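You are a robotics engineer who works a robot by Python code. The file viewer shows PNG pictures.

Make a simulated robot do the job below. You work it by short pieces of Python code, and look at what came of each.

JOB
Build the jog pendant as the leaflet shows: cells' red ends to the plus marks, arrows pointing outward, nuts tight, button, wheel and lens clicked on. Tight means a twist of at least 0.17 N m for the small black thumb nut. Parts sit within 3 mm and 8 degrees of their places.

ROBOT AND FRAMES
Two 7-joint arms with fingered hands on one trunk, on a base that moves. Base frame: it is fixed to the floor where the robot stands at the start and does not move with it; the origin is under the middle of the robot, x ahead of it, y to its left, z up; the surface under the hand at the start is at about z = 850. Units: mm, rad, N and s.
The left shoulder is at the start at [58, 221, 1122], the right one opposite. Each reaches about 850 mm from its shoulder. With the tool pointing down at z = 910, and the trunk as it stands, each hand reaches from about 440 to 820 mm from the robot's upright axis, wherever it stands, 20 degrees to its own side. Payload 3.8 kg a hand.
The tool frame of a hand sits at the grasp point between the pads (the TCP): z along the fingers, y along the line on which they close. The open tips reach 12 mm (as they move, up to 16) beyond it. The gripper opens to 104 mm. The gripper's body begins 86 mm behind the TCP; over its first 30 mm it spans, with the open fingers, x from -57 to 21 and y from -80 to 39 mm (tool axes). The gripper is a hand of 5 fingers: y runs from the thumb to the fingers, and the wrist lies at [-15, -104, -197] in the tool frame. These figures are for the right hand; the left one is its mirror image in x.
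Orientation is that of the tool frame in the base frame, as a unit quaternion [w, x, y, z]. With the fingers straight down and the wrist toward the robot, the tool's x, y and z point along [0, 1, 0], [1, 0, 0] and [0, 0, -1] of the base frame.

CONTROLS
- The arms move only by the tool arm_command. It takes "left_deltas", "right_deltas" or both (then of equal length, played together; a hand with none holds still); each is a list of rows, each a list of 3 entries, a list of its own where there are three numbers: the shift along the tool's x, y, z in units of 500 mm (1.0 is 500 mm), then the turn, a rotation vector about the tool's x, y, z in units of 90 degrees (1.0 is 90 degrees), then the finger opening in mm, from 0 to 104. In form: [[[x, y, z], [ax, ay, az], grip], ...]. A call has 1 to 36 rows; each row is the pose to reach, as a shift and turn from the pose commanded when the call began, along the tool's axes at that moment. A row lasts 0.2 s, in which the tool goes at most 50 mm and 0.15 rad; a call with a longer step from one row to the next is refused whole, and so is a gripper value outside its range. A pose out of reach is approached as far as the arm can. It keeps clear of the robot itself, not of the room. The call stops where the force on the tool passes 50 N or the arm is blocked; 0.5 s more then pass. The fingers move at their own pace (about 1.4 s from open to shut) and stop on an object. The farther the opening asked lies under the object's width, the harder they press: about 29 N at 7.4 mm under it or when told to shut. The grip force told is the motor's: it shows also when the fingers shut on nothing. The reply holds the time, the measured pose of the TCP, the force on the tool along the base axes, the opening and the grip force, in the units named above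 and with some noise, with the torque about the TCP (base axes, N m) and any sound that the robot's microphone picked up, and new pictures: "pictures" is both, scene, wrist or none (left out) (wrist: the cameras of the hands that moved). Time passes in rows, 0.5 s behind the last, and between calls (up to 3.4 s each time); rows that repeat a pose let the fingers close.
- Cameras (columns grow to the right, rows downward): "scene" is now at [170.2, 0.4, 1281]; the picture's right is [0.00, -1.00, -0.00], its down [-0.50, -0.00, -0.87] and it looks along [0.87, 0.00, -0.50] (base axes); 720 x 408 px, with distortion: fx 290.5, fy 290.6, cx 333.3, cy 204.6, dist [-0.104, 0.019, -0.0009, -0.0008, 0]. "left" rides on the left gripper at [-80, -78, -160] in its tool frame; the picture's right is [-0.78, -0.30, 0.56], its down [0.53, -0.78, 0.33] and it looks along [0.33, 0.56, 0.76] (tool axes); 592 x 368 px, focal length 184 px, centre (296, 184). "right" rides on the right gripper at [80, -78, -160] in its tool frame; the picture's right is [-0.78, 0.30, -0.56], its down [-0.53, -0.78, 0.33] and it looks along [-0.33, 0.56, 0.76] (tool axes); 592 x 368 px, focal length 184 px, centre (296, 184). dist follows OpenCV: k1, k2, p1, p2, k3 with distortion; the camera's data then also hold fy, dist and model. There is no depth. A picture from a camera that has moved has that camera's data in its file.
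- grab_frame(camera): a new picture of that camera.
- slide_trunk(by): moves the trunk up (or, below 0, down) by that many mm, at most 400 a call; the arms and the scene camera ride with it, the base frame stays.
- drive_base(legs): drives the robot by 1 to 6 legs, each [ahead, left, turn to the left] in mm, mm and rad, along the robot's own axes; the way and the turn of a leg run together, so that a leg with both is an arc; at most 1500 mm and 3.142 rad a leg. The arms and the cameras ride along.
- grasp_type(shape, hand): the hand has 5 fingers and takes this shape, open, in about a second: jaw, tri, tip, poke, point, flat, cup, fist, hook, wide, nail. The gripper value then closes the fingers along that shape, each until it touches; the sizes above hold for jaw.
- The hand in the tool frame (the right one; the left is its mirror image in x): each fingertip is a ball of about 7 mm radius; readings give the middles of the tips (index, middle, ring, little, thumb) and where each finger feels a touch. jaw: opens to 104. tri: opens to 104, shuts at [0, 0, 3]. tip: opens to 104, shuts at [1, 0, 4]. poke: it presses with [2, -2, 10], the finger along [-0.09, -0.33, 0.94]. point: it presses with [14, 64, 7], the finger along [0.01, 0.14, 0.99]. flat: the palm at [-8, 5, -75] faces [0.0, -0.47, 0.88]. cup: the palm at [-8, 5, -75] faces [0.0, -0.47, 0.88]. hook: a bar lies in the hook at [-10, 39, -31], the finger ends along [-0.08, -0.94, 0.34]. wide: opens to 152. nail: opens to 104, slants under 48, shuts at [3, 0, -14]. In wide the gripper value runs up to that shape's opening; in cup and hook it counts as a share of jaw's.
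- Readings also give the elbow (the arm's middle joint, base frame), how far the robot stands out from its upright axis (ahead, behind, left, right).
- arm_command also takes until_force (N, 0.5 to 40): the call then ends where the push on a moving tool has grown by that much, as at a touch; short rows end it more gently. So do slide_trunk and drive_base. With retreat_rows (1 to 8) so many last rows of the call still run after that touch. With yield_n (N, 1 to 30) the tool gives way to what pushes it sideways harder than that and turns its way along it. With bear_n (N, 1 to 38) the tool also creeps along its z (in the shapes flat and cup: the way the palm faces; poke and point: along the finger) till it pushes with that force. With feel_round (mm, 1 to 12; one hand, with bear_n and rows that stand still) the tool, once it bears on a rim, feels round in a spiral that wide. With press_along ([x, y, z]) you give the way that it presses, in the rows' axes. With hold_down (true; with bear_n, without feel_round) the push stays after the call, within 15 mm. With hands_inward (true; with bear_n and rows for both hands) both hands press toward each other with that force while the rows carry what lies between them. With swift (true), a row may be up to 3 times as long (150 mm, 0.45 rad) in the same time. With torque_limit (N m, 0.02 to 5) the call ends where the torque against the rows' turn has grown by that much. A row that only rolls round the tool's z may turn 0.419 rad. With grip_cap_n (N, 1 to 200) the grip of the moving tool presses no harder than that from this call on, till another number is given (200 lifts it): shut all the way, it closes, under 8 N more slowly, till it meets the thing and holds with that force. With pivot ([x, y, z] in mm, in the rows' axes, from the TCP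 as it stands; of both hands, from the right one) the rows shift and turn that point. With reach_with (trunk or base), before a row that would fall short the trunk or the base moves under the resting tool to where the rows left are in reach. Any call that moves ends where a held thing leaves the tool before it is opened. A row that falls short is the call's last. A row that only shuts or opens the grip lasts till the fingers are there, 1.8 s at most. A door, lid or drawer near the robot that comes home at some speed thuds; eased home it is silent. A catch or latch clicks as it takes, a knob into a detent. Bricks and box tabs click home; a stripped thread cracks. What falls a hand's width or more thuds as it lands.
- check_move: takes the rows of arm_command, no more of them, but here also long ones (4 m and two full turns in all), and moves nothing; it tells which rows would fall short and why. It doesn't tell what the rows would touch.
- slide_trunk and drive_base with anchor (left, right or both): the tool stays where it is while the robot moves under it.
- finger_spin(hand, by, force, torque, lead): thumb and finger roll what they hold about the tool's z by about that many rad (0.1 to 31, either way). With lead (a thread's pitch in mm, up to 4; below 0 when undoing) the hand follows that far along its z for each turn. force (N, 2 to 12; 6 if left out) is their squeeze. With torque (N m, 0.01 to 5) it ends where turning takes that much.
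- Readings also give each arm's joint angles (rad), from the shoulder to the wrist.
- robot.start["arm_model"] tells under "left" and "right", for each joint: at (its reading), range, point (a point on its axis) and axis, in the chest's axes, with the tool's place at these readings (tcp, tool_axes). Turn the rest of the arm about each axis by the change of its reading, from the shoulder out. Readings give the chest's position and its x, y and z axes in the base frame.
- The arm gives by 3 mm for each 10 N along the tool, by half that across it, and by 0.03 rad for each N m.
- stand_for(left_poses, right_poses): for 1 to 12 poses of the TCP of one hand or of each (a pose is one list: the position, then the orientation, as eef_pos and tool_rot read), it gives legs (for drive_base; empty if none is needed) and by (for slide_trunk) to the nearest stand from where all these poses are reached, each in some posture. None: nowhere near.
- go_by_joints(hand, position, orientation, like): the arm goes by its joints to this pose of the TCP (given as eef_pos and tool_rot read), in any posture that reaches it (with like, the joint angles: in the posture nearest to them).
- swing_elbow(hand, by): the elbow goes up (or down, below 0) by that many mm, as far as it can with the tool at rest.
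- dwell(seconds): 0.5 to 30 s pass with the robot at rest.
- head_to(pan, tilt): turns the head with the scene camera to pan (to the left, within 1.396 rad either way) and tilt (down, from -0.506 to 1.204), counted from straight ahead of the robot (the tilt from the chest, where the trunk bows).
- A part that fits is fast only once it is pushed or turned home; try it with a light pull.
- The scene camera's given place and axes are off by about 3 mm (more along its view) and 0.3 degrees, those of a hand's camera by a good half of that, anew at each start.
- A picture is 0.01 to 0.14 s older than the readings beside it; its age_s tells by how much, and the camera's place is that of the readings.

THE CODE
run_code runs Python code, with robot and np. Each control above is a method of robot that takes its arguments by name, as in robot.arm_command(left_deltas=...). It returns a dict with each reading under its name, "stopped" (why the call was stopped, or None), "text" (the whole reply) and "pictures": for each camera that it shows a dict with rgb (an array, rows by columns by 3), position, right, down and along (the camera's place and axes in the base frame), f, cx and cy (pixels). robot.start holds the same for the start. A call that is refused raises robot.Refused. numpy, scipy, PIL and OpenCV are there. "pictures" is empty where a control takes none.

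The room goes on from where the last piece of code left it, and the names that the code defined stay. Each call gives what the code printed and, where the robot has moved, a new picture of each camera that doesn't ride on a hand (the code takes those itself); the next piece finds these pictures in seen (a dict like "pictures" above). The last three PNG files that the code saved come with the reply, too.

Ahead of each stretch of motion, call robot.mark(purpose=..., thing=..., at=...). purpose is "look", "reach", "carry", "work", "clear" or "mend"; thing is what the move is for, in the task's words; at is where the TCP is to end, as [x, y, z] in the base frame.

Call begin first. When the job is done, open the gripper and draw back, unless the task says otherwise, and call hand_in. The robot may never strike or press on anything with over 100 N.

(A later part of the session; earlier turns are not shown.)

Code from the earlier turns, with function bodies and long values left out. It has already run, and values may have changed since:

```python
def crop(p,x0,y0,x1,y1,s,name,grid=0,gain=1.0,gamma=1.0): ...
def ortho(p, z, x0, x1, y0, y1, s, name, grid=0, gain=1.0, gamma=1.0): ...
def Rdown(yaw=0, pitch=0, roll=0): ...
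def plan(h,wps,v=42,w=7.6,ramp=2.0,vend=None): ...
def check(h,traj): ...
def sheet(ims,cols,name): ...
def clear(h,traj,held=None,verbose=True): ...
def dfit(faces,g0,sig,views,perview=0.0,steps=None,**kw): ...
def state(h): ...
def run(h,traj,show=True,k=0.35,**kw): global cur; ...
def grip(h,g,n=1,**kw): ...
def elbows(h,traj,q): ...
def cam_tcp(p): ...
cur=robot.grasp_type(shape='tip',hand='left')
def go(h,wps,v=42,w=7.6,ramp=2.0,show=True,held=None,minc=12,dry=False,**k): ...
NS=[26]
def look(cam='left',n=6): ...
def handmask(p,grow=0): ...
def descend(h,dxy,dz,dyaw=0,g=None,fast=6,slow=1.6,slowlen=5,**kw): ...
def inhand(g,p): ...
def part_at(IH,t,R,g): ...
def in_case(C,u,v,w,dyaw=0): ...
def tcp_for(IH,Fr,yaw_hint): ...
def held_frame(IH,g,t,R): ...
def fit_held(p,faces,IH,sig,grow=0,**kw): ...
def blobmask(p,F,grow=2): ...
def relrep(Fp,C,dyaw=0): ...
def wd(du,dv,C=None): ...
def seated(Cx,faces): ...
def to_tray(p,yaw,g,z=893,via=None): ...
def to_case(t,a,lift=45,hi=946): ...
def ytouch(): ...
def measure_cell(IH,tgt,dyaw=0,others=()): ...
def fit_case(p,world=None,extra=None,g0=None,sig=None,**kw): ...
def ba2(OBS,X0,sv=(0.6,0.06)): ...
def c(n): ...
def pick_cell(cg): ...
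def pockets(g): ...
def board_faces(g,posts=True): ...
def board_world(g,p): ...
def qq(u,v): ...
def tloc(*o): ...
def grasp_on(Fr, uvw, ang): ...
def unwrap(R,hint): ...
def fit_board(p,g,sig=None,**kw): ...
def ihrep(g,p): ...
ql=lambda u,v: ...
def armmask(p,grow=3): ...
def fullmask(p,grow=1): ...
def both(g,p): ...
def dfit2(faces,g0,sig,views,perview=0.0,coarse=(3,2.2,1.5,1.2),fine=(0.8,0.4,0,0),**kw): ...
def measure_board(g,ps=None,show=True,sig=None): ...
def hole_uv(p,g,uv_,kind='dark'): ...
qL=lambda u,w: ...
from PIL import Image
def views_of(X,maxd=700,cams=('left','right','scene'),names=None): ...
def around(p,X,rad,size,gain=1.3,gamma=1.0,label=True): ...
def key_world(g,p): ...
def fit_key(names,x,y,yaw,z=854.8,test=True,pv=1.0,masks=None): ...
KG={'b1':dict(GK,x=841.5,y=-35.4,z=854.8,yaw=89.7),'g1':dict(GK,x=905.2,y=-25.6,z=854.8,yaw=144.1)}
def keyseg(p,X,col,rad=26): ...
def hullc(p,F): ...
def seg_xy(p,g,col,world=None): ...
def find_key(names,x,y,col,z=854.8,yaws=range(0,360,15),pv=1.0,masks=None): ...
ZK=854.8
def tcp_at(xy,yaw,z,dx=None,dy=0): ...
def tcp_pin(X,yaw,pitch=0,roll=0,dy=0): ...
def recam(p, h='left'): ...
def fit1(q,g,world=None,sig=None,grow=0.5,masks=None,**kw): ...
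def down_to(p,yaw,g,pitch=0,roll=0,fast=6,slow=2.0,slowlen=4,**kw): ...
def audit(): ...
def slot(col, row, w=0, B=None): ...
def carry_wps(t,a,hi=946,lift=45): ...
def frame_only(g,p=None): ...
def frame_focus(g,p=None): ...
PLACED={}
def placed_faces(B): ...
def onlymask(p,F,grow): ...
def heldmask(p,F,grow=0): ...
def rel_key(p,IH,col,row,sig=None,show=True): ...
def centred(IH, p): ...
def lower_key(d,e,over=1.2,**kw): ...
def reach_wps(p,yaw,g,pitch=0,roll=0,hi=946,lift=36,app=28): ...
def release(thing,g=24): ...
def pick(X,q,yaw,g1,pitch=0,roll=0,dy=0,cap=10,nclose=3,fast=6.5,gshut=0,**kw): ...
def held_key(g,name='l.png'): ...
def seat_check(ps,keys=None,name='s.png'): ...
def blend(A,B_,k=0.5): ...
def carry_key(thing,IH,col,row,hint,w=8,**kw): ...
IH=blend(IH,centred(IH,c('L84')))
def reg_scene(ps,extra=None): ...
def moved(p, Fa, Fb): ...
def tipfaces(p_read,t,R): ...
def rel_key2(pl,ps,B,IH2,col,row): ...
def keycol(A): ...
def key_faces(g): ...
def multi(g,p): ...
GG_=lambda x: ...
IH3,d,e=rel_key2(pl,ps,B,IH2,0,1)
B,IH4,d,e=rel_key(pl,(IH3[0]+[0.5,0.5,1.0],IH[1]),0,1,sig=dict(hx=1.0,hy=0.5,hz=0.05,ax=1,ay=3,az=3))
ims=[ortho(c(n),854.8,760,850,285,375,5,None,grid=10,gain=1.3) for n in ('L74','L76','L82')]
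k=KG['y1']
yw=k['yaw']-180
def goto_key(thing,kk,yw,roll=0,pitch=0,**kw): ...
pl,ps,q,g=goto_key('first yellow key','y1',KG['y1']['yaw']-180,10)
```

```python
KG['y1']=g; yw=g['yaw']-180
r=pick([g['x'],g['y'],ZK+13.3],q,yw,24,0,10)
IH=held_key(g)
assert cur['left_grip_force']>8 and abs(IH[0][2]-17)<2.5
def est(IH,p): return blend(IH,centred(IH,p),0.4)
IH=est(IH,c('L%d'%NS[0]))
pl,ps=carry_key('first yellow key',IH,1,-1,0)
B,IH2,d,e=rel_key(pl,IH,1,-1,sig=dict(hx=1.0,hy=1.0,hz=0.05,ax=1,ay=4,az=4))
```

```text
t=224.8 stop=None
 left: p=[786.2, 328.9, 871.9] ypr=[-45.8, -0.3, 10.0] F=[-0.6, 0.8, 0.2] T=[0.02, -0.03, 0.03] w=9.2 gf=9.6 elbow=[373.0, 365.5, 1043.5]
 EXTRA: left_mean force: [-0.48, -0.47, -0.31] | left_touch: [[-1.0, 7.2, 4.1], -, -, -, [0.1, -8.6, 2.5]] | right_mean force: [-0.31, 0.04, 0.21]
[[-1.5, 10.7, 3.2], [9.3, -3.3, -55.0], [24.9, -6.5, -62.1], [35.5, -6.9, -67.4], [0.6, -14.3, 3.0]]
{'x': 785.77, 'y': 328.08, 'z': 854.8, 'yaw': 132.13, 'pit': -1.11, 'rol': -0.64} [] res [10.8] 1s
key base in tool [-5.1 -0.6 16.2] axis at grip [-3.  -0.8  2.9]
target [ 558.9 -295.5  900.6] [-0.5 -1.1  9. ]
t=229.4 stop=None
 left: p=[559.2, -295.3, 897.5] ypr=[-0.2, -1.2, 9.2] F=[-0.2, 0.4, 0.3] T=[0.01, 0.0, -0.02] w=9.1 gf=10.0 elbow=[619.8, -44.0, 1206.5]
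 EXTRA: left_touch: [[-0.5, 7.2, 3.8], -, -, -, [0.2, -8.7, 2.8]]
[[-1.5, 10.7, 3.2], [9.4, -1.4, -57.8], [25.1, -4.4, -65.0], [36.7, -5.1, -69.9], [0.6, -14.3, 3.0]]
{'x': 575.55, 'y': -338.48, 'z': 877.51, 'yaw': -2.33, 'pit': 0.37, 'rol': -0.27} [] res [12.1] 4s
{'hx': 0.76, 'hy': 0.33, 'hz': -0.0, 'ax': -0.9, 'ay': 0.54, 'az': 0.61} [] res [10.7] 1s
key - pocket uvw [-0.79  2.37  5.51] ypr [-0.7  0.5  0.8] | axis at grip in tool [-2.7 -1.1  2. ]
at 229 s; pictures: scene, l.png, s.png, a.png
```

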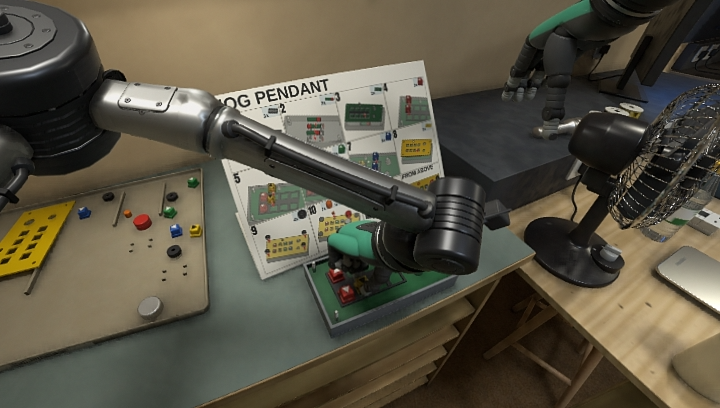

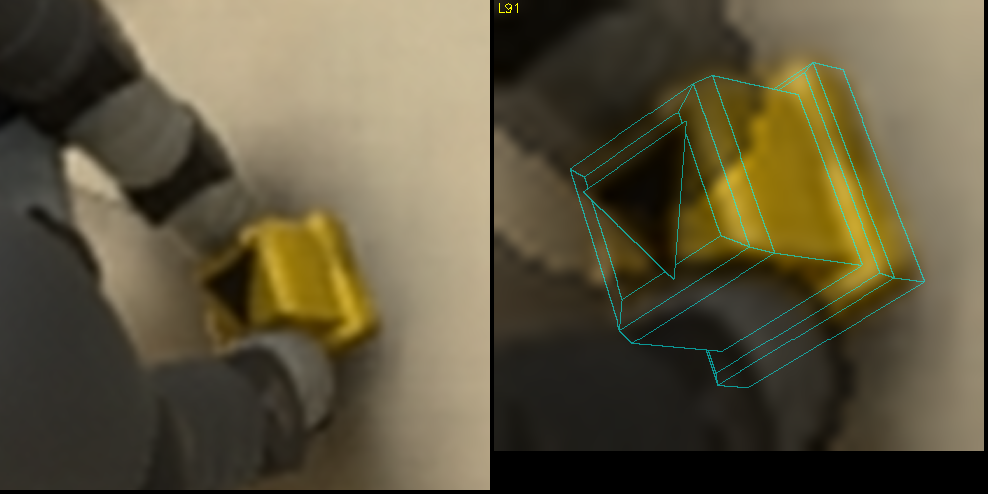

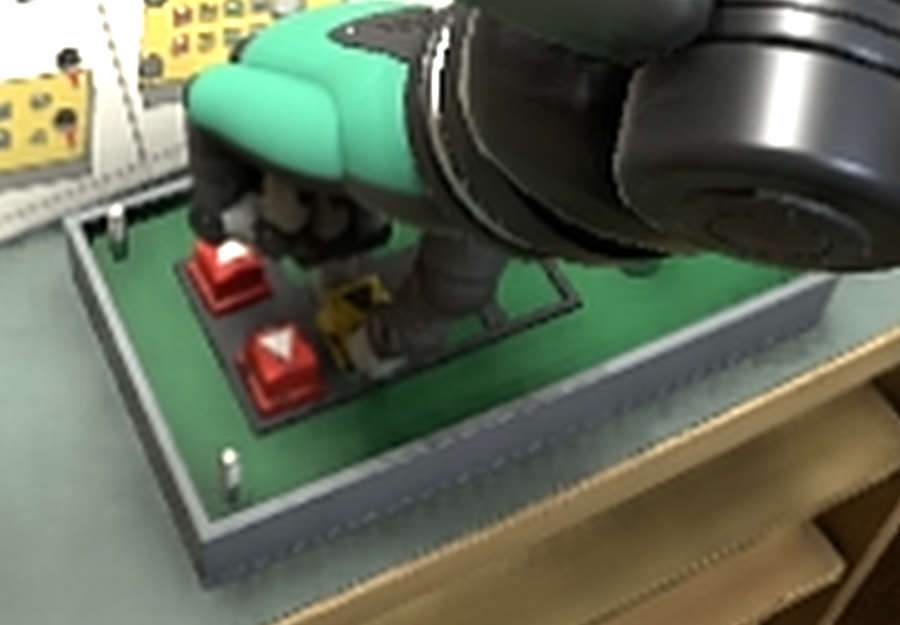

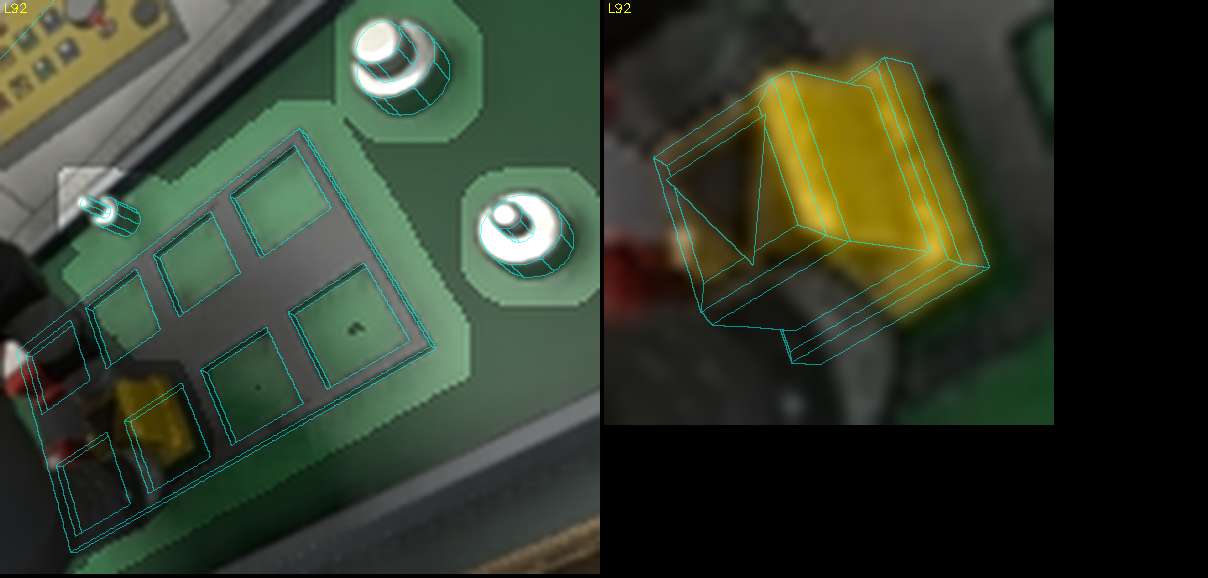

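```python
def lower_key(d,e,over=1.6,top=3.8,**kw):
    s=state('left'); p=s.copy(); p[:2]-=wd(d[0],d[1]); p[3]-=e[0]; z0=s[2]-d[2]; tr=[]
    w1=min(d[2],max(top+0.7,d[2]-6))
    for kk in (0.55,1): t=s+(p-s)*kk; t[2]=z0+d[2]+(w1-d[2])*kk; tr.append(t)
    n=int(np.ceil((w1+over)/1.7))
    for w in np.linspace(w1,-over,n+1)[1:]: t=p.copy(); t[2]=z0+w; tr.append(t)
    return run('left',np.array(tr),until_force=3,k=0.1,**kw)
def after(IH,col,row):
    pl=look('left'); B,IH4,d,e=rel_key(pl,IH,col,row,sig=dict(hx=1.0,hy=1.0,hz=0.05,ax=1,ay=4,az=4))
    print('tcp above board',(cam_tcp(pl)[0][2]-B['z']).round(2),'base in tool',IH4[0].round(1)); return pl,B,IH4,d,e
r=lower_key([-1.0,2.6,5.2],[-0.7]); print(cur['left_fingertips'])
pl,B,IH4,d,e=after(IH2,1,-1)
```

```text
t=230.9 stop=None
 left: p=[558.2, -297.0, 892.3] ypr=[0.3, -1.2, 9.2] F=[0.0, 0.9, 0.8] T=[-0.01, 0.0, -0.01] w=9.1 gf=9.3 elbow=[621.3, -45.9, 1203.3]
 EXTRA: left_touch: [[-0.9, 6.7, 3.5], -, -, -, [-0.2, -9.6, 2.8]]
[[-1.5, 10.7, 3.2], [9.4, -1.4, -57.8], [25.1, -4.4, -65.0], [36.7, -5.1, -69.9], [0.6, -14.3, 3.0]]
{'x': 573.8, 'y': -337.29, 'z': 877.32, 'yaw': -2.4, 'pit': 0.25, 'rol': -0.5} [] res [12.7] 4s
{'hx': 0.15, 'hy': 0.36, 'hz': -0.0, 'ax': -0.83, 'ay': -0.57, 'az': 0.31} [] res [10.6] 1s
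key - pocket uvw [ 0.24  1.32 -0.21] ypr [-0.5  0.   1.9] | axis at grip in tool [-2.4 -0.9  2.1]
tcp above board 16.02 base in tool [-4.6 -0.3 15.4]
at 231 s; pictures: scene, a.png
```

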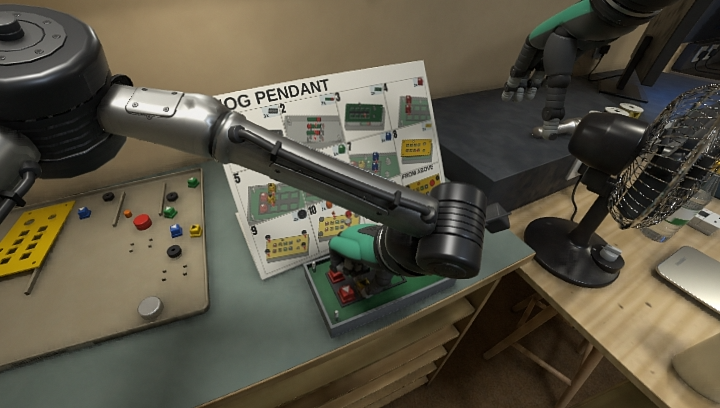

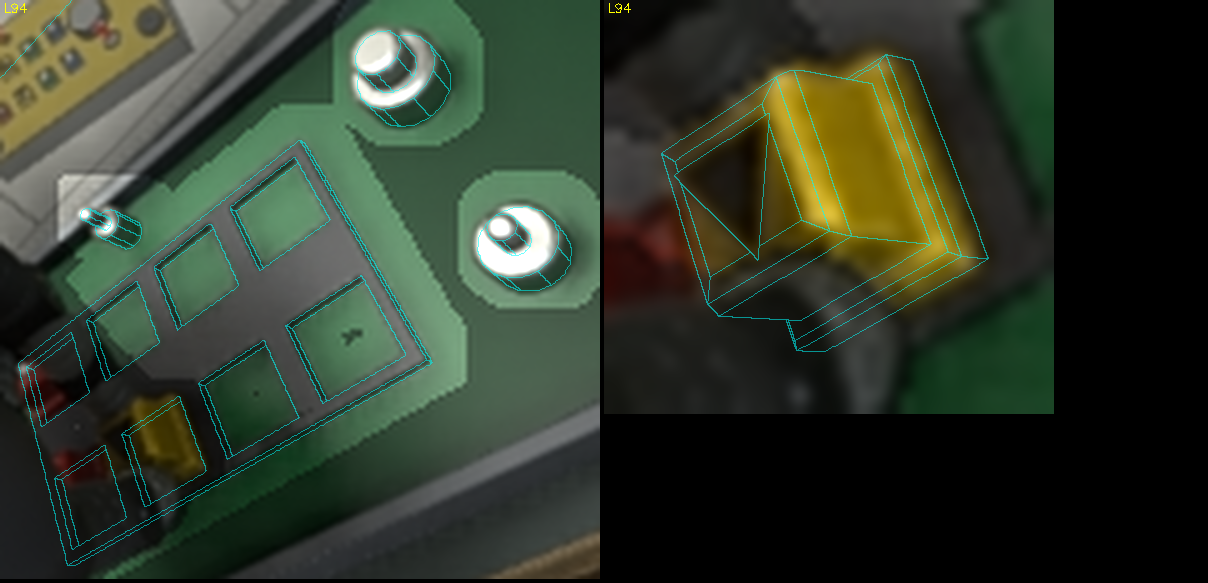

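```python
PLACED['y1']=(1,-1)
k=KG['y2']; yw=k['yaw']
p=tcp_pin([k['x'],k['y'],890],yw); tr=plan('left',reach_wps(p,yw,28)); print(check('left',tr)); o=clear('left',tr); print(o[:,0].round(0))
print(elbows('left',tr,cur['left_joint angles'])[-1].round(2))
```

```text
every row is in reach
min clear: leaf-hand, leaf-arm, backwall, leftwall, table, [ikerr max], held: leaf, wall, table [ 24. 145. 181. 102.  31.   0.] ikmax 0.0 argmin [ 8 15 17 10 17 13] n 18 elbow end [ 623.  224. 1155.]
[103. 112.  98.  81.  70.  57.  42.  27.  24.  32.  42.  46.  47.  47.  52.  62.  73.  77.]
[ 622.65  224.28 1154.97    2.04    1.13   -2.08    1.42    2.38   -1.14   -1.35]
at 231 s; pictures: scene
```

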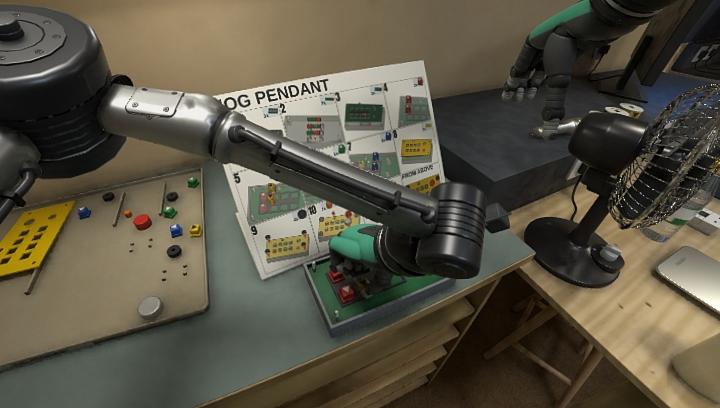

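```python
release('first yellow key')
pl,ps,q,g=goto_key('second yellow key','y2',KG['y2']['yaw'])
seat_check(ps,['y1'])
sheet([ortho(q,z,795,850,-105,-50,9,None,grid=5,gain=1.1) for z in (854.8,864.8)],2,'a.png'); print(q['position'])
```

```text
open 23.7 [-0.1, -0.1, 0.4] [[-2.8, 21.4, 13.2], None, None, None, None] None
t=236.4 stop=None
 left: p=[824.8, -73.3, 893.7] ypr=[-109.8, -0.2, -0.2] F=[0.0, 0.1, -0.3] T=[0.01, 0.02, -0.02] w=28.9 gf=0.0 elbow=[620.7, 223.6, 1153.2]
[[-0.2, 21.4, 4.0], [8.0, -2.7, -46.8], [25.3, -7.7, -54.3], [35.9, -8.7, -62.5], [-0.3, -21.3, 3.3]]
{'x': 821.75, 'y': -74.03, 'yaw': -109.54} [] res [18.9] 1s
offs {'S96': [0.55, -0.38, 0.12]}
y1 uv [0.5 0.5] ypr [ 0.5  1.8 -0.9]
[ 774.74   27.45 1053.83]
at 236 s; pictures: scene, l.png, s.png, a.png
```

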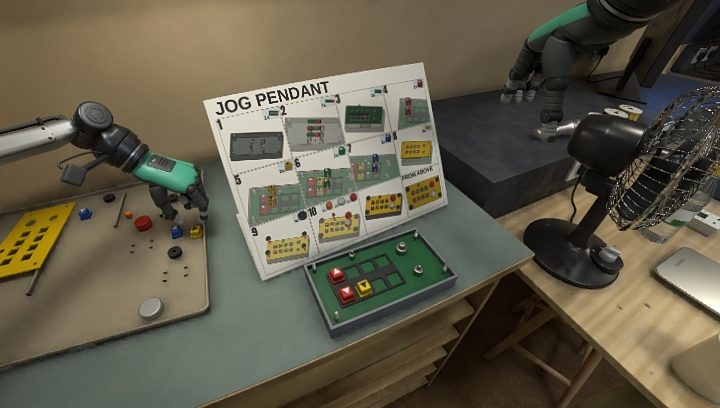

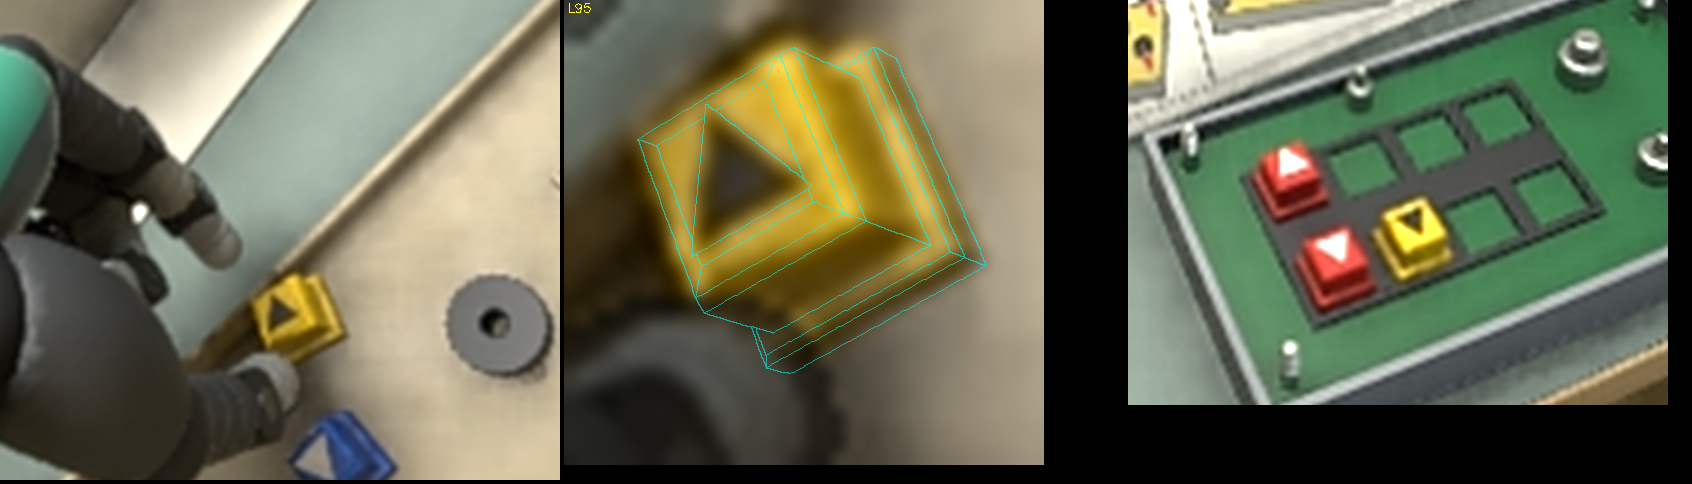

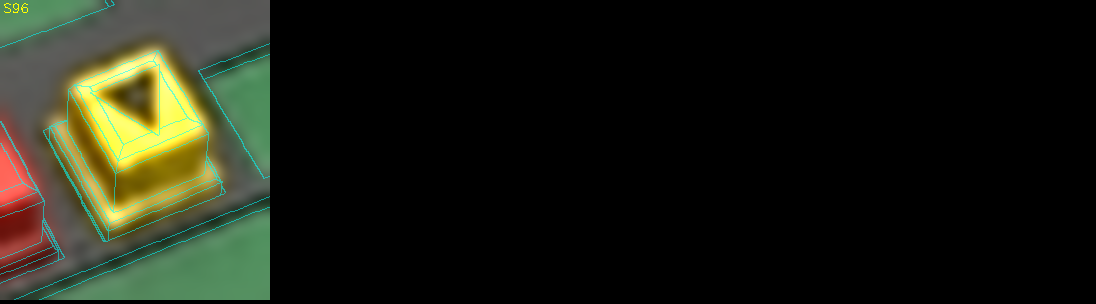

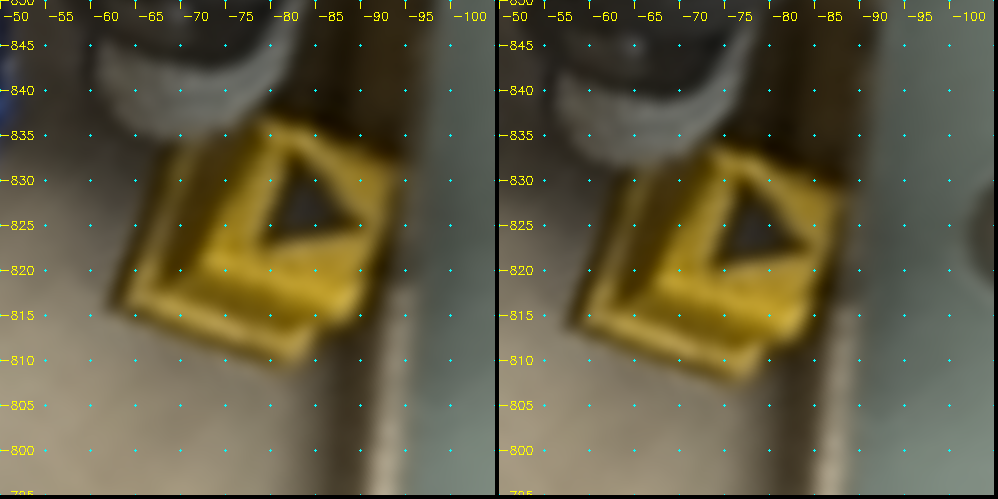

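```python
KG['y2']=g; yw=g['yaw']
r=pick([g['x'],g['y'],874.2],q,yw,22,cap=4,nclose=0)
print(state('left'))
r=grip('left',0,3,grip_cap_n=4); print(cur['left_fingertips'])
IH=held_key(g)
```

```text
t=237.7 stop=None
 left: p=[822.3, -73.6, 878.1] ypr=[-109.5, -0.1, 0.1] F=[-0.4, -0.3, -0.4] T=[-0.01, 0.0, 0.0] w=19.9 gf=0.0 elbow=[624.7, 223.9, 1148.3]
[[-0.1, 17.1, 3.7], [8.6, -4.7, -47.7], [25.3, -7.7, -54.3], [35.9, -8.7, -62.5], [0.7, -18.8, 1.4]]
[ 821.9   -74.52  877.56 -109.52   -0.03    0.02   22.  ]
t=239.2 stop=None
 left: p=[821.2, -74.2, 877.9] ypr=[-109.5, -0.1, 0.1] F=[-1.3, -1.9, 0.0] T=[-0.01, 0.0, 0.04] w=11.0 gf=3.8 elbow=[624.7, 223.9, 1148.3]
 EXTRA: left_mean force: [-0.52, -1.33, 0.2] | left_touch: [[-2.2, 13.9, 9.7], -, -, -, [0.0, -5.8, 4.8]] | right_mean force: [-0.19, 0.03, 0.02]
[[0.1, 15.0, 5.3], [7.9, -3.0, -53.1], [24.9, -7.1, -61.5], [35.5, -8.0, -67.2], [-0.3, -12.5, 1.7]]
{'x': 821.33, 'y': -75.64, 'z': 854.83, 'yaw': -106.35, 'pit': 0.23, 'rol': -0.99} [] res [22.2] 1s
key base in tool [ 0.1  3.1 23.7] axis at grip [ 0.1  3.4 10.2]
at 239 s; pictures: scene, l.png
```

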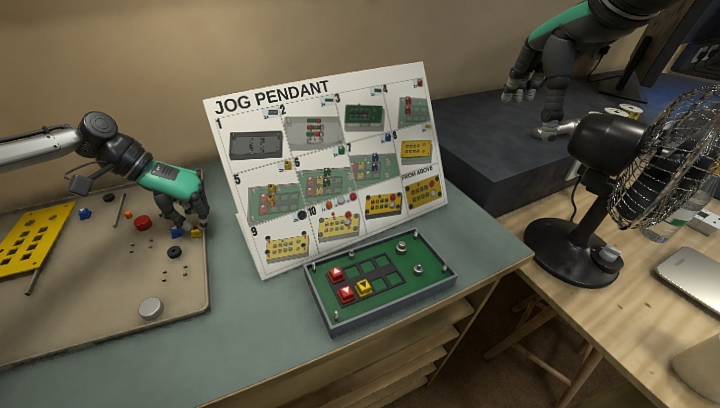

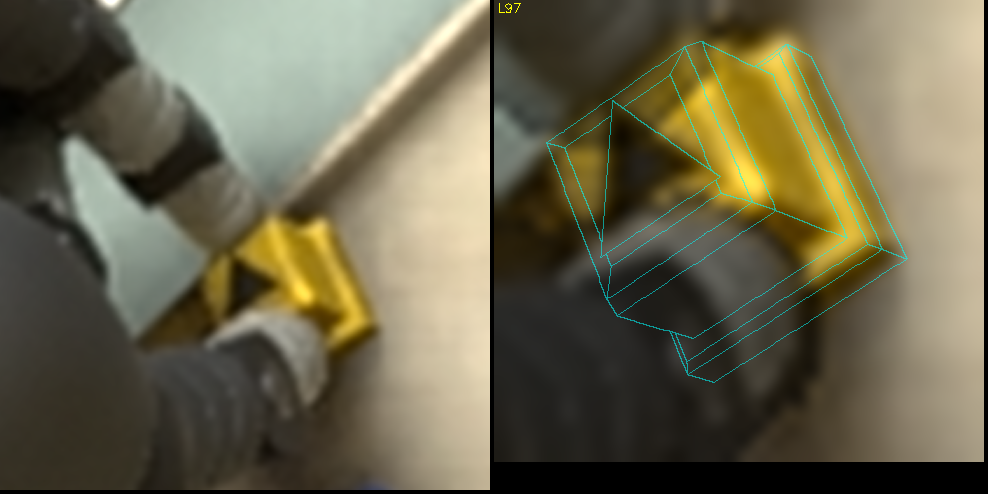

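```python
robot.mark(purpose='work',thing='second yellow key, shifted clear of the tray rim',at=[823.0,-67.0,877.5])
s=state('left'); ax=Rdown(s[3],0,0)[:,1]; tr=[]
for dd,dz,pt in ((0,0.2,4),(0.5,0.3,8),(2.5,0.3,9),(4.5,0.2,9),(6.5,0,9)):
    t=s.copy(); t[:3]+=-ax*dd+[0,0,dz]; t[4]=pt; t[:3]+=(Rdown(s[3],0,0)-Rdown(s[3],pt,0))@np.array([0,1,3.7]); tr.append(t)
r=run('left',np.array(tr),k=0.15,until_force=6); print(cur['left_fingertips'])
g=dict(g,x=g['x']+1.5,y=g['y']+4); IH=held_key(g)
```

```text
t=240.6 stop=None
 left: p=[823.7, -67.6, 878.8] ypr=[-109.6, 9.1, 0.1] F=[-0.2, -0.7, 1.9] T=[0.02, 0.01, 0.01] w=11.8 gf=4.2 elbow=[618.2, 232.2, 1135.3]
 EXTRA: left_touch: [[-0.6, 7.6, 6.0], -, -, -, [-0.9, -8.1, 4.3]]
[[-1.3, 13.5, 4.2], [8.3, -2.7, -55.5], [24.5, -5.5, -62.5], [36.1, -7.7, -68.3], [0.0, -12.9, 3.4]]
{'x': 823.58, 'y': -69.53, 'z': 854.71, 'yaw': -108.98, 'pit': -0.64, 'rol': 0.49} [] res [15.6] 1s
key base in tool [-1.7  0.1 23.4] axis at grip [-1.6  2.1 10.1]
at 241 s; pictures: scene, l.png
```

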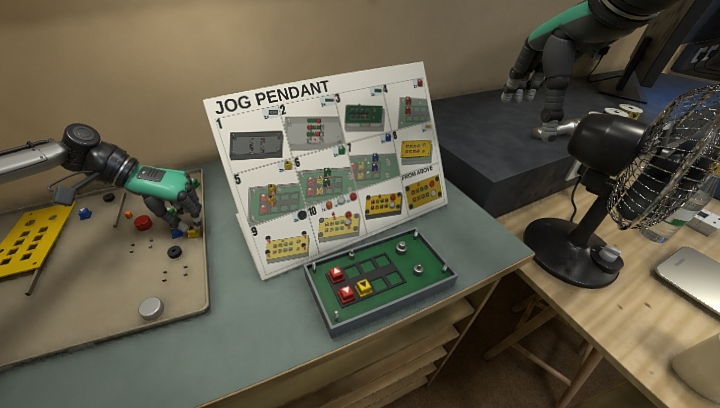

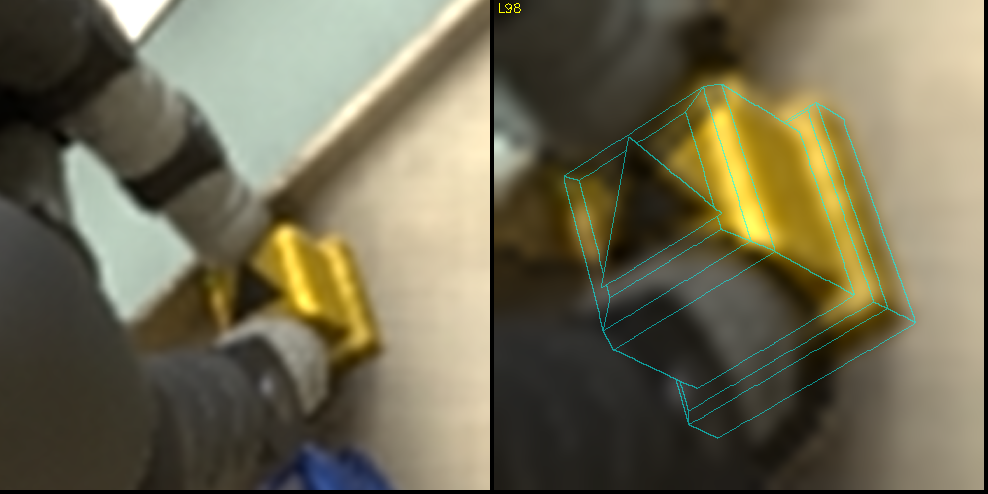

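```python
s=state('left'); tr=[]
for kk in (0.15,0.4,0.65,0.88,1):
    t=s.copy(); t[:3]+=np.array([-10.5,7.3,-0.4])*kk; t[4]=s[4]-4*kk; tr.append(t)
robot.mark(purpose='work',thing='second yellow key, shifted clear of the tray rim',at=tr[-1][:3].round(1).tolist())
r=run('left',np.array(tr),k=0.15); print(cur['left_fingertips'])
g=dict(g,x=823.6-10.5,y=-69.5+7.0); pl=look('left'); q=recam(pl); g=fit1(q,g,sig=dict(x=2,y=2,yaw=6,pit=4,rol=4))
sheet([crop(pl,265,175,345,255,6,None,gain=1.4),dfit.last[2][0].show(key_world(g,None),480,1.4)],2,'l.png')
```

```text
t=242.0 stop=None
 left: p=[813.6, -60.9, 878.1] ypr=[-109.5, 5.1, -0.1] F=[1.1, 0.3, 4.0] T=[0.03, 0.02, 0.01] w=11.6 gf=4.5 elbow=[612.3, 242.0, 1139.2]
 EXTRA: left_touch: [[-1.1, 8.1, 7.2], -, -, -, [-1.0, -8.8, 6.1]]
[[-0.5, 12.3, 4.5], [8.3, -2.7, -55.5], [24.5, -5.5, -62.5], [36.1, -7.7, -68.3], [-1.4, -10.5, 2.1]]
{'x': 812.85, 'y': -61.15, 'yaw': -108.78, 'pit': -0.91, 'rol': -1.37} [] res [14.2] 1s
at 242 s; pictures: scene, l.png
```

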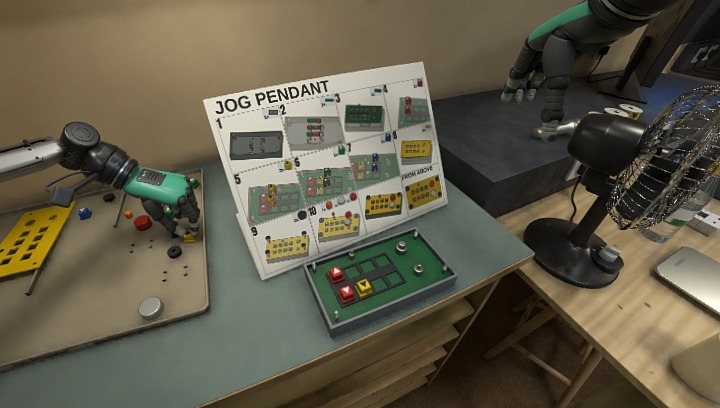

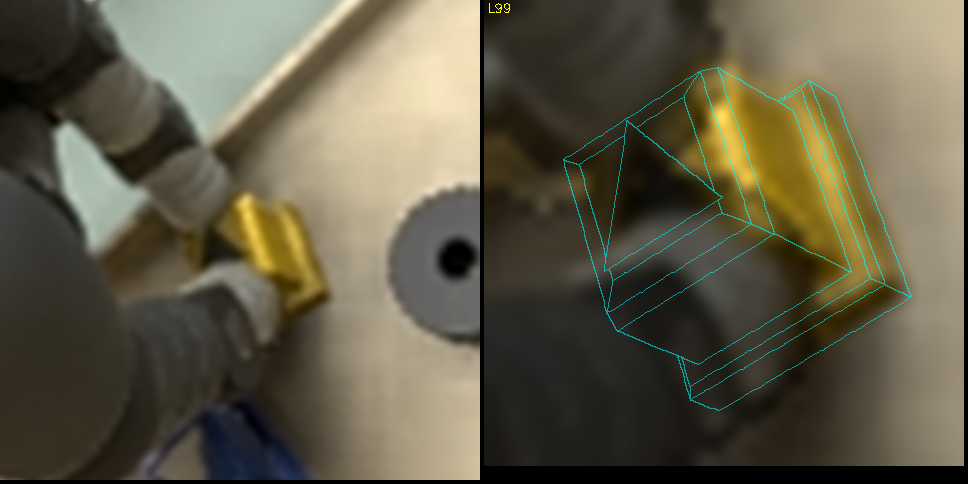

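```python
robot.mark(purpose='reach',thing='second yellow key',at=[812.9,-61.2,871.8])
r=grip('left',22,1,show=False)
pl=look('left'); q=recam(pl); g=fit1(q,dict(g,pit=0,rol=0)); KG['y2']=g
r=pick([g['x'],g['y'],ZK+13.3],q,g['yaw'],22,fast=2.5)
IH=held_key(g)
```

```text
{'x': 813.38, 'y': -61.32, 'yaw': -108.86} [] res [14.3] 1s
t=245.9 stop=None
 left: p=[813.9, -61.7, 871.5] ypr=[-108.8, 0.2, 0.0] F=[0.2, -0.1, 0.8] T=[0.02, 0.0, 0.0] w=11.8 gf=9.7 elbow=[616.6, 240.5, 1142.3]
 EXTRA: left_mean force: [0.11, -0.13, -0.06] | left_touch: [[-0.5, 8.0, 4.0], -, -, -, [0.0, -9.4, 2.6]] | right_mean force: [0.04, 0.19, 0.02]
[[-1.4, 11.1, 3.5], [8.9, -3.3, -56.1], [25.2, -6.8, -64.5], [36.8, -6.7, -68.7], [0.4, -13.7, 3.3]]
{'x': 813.76, 'y': -61.24, 'z': 854.83, 'yaw': -110.66, 'pit': 0.35, 'rol': -1.44} [] res [11.4] 1s
key base in tool [ 0.5  0.9 17.2] axis at grip [0.4 1.3 3.7]
at 246 s; pictures: scene, l.png
```

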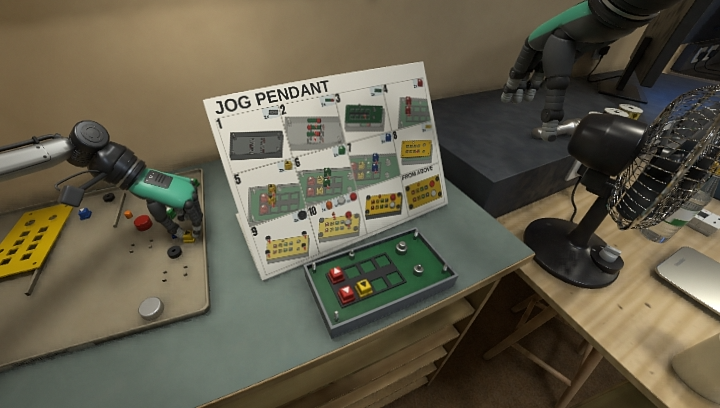

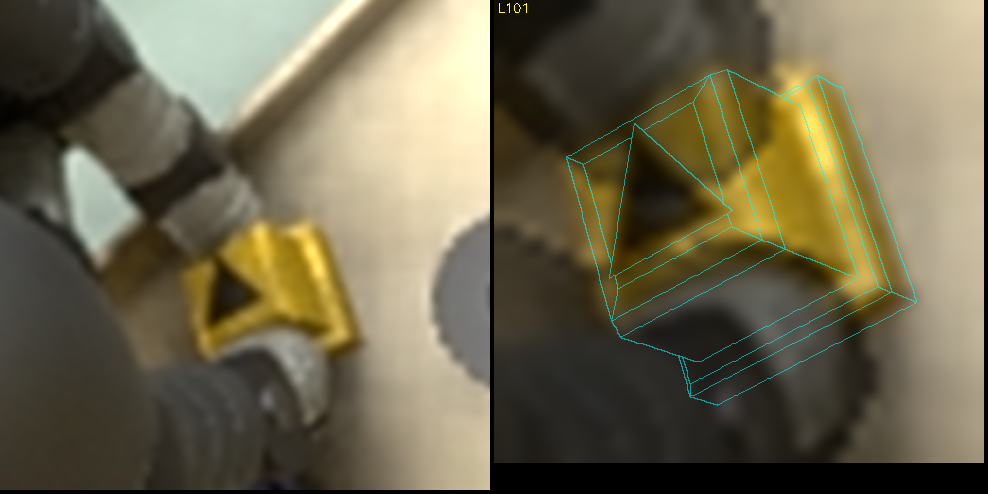

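```python
IH=inhand(KG['y2'],recam(c('L101'))); IH=(np.array([0.0,0.0,16.6]),IH[1])
pl,ps=carry_key('second yellow key',IH,1,1,0,w=9)
B,IH2,d,e=rel_key(pl,IH,1,1,sig=dict(hx=1.0,hy=1.0,hz=0.05,ax=1,ay=4,az=4))
```

```text
target [ 595.5 -300.2  902.2] [-2.4  0.1 -0. ]
t=250.0 stop=None
 left: p=[594.5, -299.2, 904.0] ypr=[-2.4, 0.2, -0.2] F=[-0.2, -0.2, -0.2] T=[0.01, -0.02, 0.02] w=11.8 gf=10.2 elbow=[637.2, -6.9, 1210.3]
 EXTRA: left_touch: [[-1.3, 6.2, 3.8], -, -, -, [0.4, -8.7, 3.6]]
[[-1.4, 11.1, 3.5], [9.3, -2.5, -59.5], [24.9, -3.8, -65.9], [37.3, -5.9, -70.3], [0.4, -13.7, 3.3]]
{'x': 575.56, 'y': -339.52, 'z': 876.18, 'yaw': -2.45, 'pit': 0.52, 'rol': -0.18} [] res [13.0] 4s
{'hx': -0.12, 'hy': -0.19, 'hz': -0.0, 'ax': 0.59, 'ay': -1.48, 'az': 0.67} [] res [11.4] 1s
key - pocket uvw [ 0.87  0.27 10.68] ypr [-0.9 -2.2 -0.3] | axis at grip in tool [ 0.2 -0.   3.1]
at 250 s; pictures: scene, s.png, a.png
```

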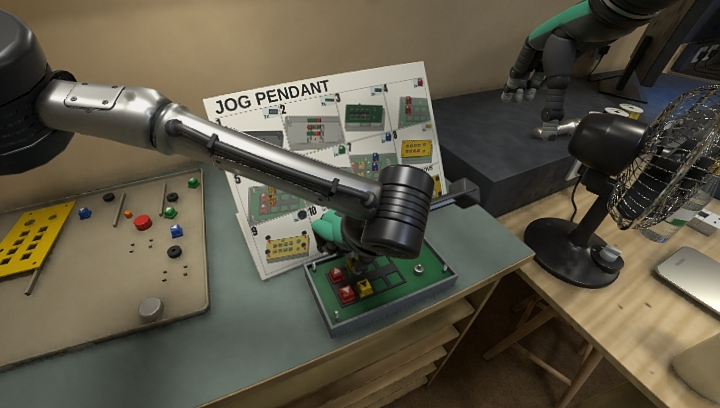

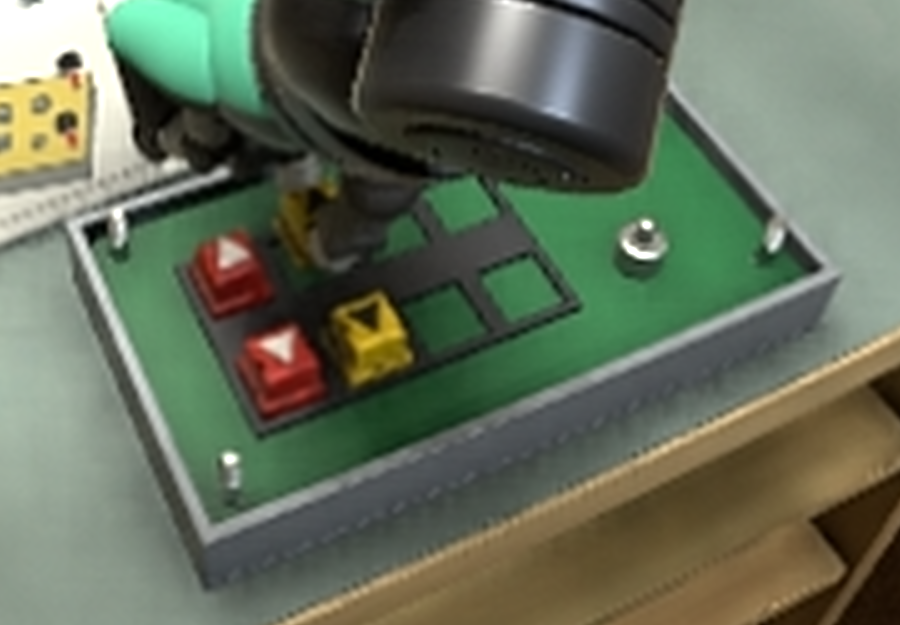

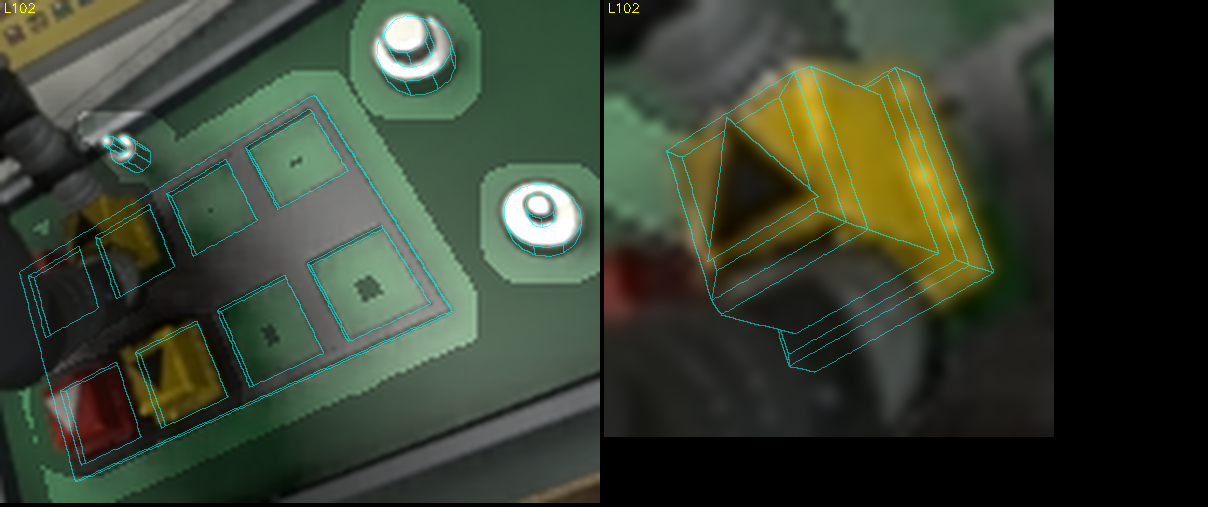

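```python
r=lower_key([0.85,-0.2,10.7],[-0.8]); print(cur['left_fingertips'])
pl,B,IH4,d,e=after(IH2,1,1)
```

```text
t=251.9 stop=stopped in row 6 (left hand): the force on the tool changed by as much as was asked; the commanded pose now lies on the row's line, as far along as the tool got
 left: p=[596.4, -300.5, 891.9] ypr=[-1.6, 0.2, -0.2] F=[0.0, -0.2, 0.4] T=[0.0, -0.02, 0.01] w=11.7 gf=9.3 elbow=[633.9, -9.1, 1204.4]
 EXTRA: left_touch: [[-0.5, 7.2, 3.4], -, -, -, [-0.7, -9.4, 2.6]] | stopped in row 6 (left hand): the force on the tool changed by as much as was asked; the commanded pose now lies on the row's line, as far along as the tool got
[[-1.9, 10.9, 3.8], [9.3, -2.5, -59.5], [24.9, -3.8, -65.9], [37.3, -5.9, -70.3], [0.4, -13.7, 3.3]]
{'x': 575.04, 'y': -337.94, 'z': 876.64, 'yaw': -2.6, 'pit': 0.68, 'rol': -0.77} [] res [12.3] 5s
{'hx': -0.53, 'hy': 0.18, 'hz': -0.0, 'ax': -0.13, 'ay': -2.24, 'az': 0.57} [] res [9.7] 1s
key - pocket uvw [ 0.76  1.41 -1.13] ypr [-0.6 -4.4  0.4] | axis at grip in tool [0.2 0.1 3.1]
tcp above board 15.66 base in tool [-0.7 -0.  16.6]
at 252 s; pictures: scene, a.png
```

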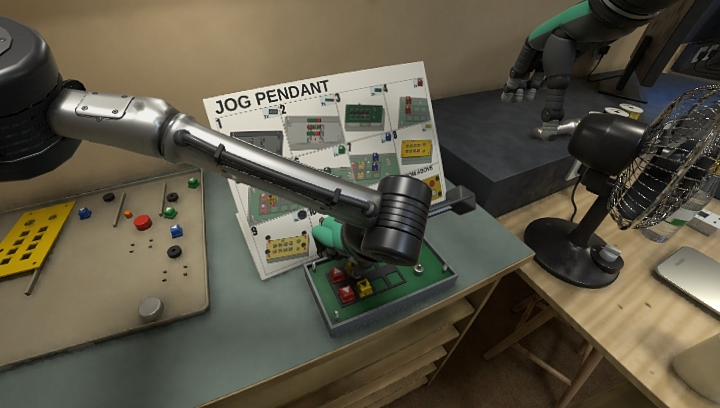

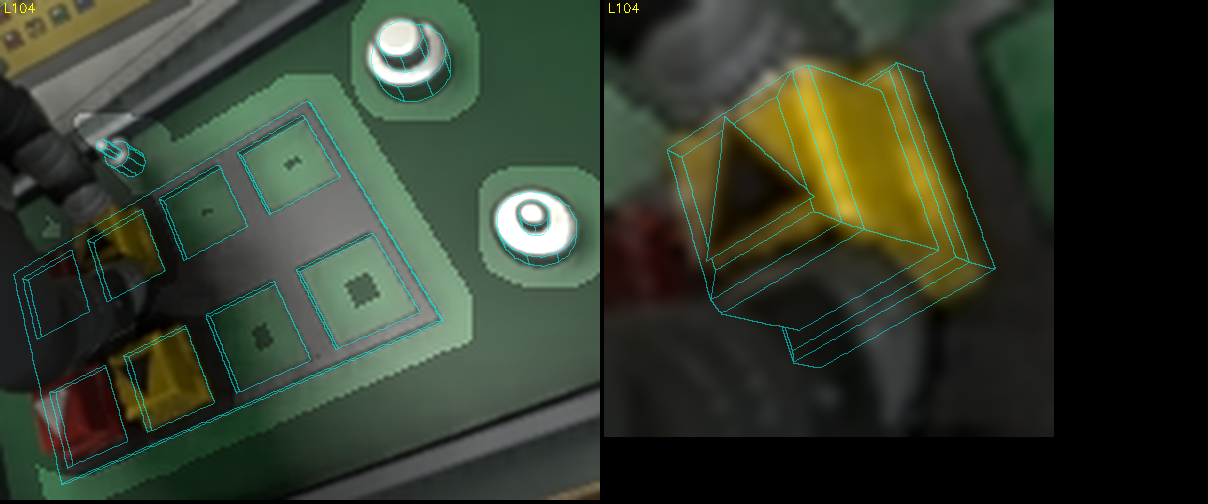

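```python
PLACED['y2']=(1,1)
k=KG['g1']; yw=k['yaw']-180
p=tcp_pin([k['x'],k['y'],890],yw); tr=plan('left',reach_wps(p,yw,28)); print(check('left',tr)); o=clear('left',tr)
assert o[:,0].min()>18
release('second yellow key',22)
pl,ps,q,g=goto_key('first green key','g1',yw)
seat_check(ps)
```

```text
every row is in reach
min clear: leaf-hand, leaf-arm, backwall, leftwall, table, [ikerr max], held: leaf, wall, table [ 26. 151. 135. 113.  31.   0.] ikmax 0.0 argmin [ 5 11 14  9 14  0] n 15 elbow end [ 592.  267. 1153.]
open 21.1 [0.1, 0.0, -0.3] None None
t=256.9 stop=None
 left: p=[906.4, -23.6, 894.0] ypr=[-35.8, -0.2, 0.1] F=[0.3, 0.4, -0.3] T=[0.01, -0.01, 0.0] w=30.0 gf=0.3 elbow=[592.7, 270.6, 1148.9]
[[0.7, 20.9, 3.3], [7.8, -4.3, -47.0], [24.2, -6.9, -55.1], [35.4, -7.5, -62.0], [-0.5, -21.8, 2.5]]
{'x': 905.91, 'y': -26.65, 'yaw': 143.48} [] res [10.5] 1s
offs {'S106': [0.48, -0.43, 0.18]}
r1 uv [-0.1  0.9] ypr [ 0.4 -0.7  0.7]
r2 uv [-0.   0.3] ypr [ 0.5 -0.3 -2.6]
y1 uv [0.4 0.4] ypr [ 0.6  1.1 -0.7]
y2 uv [0.1 1. ] ypr [0.5 1.6 1.2]
at 257 s; pictures: scene, l.png, s.png
```

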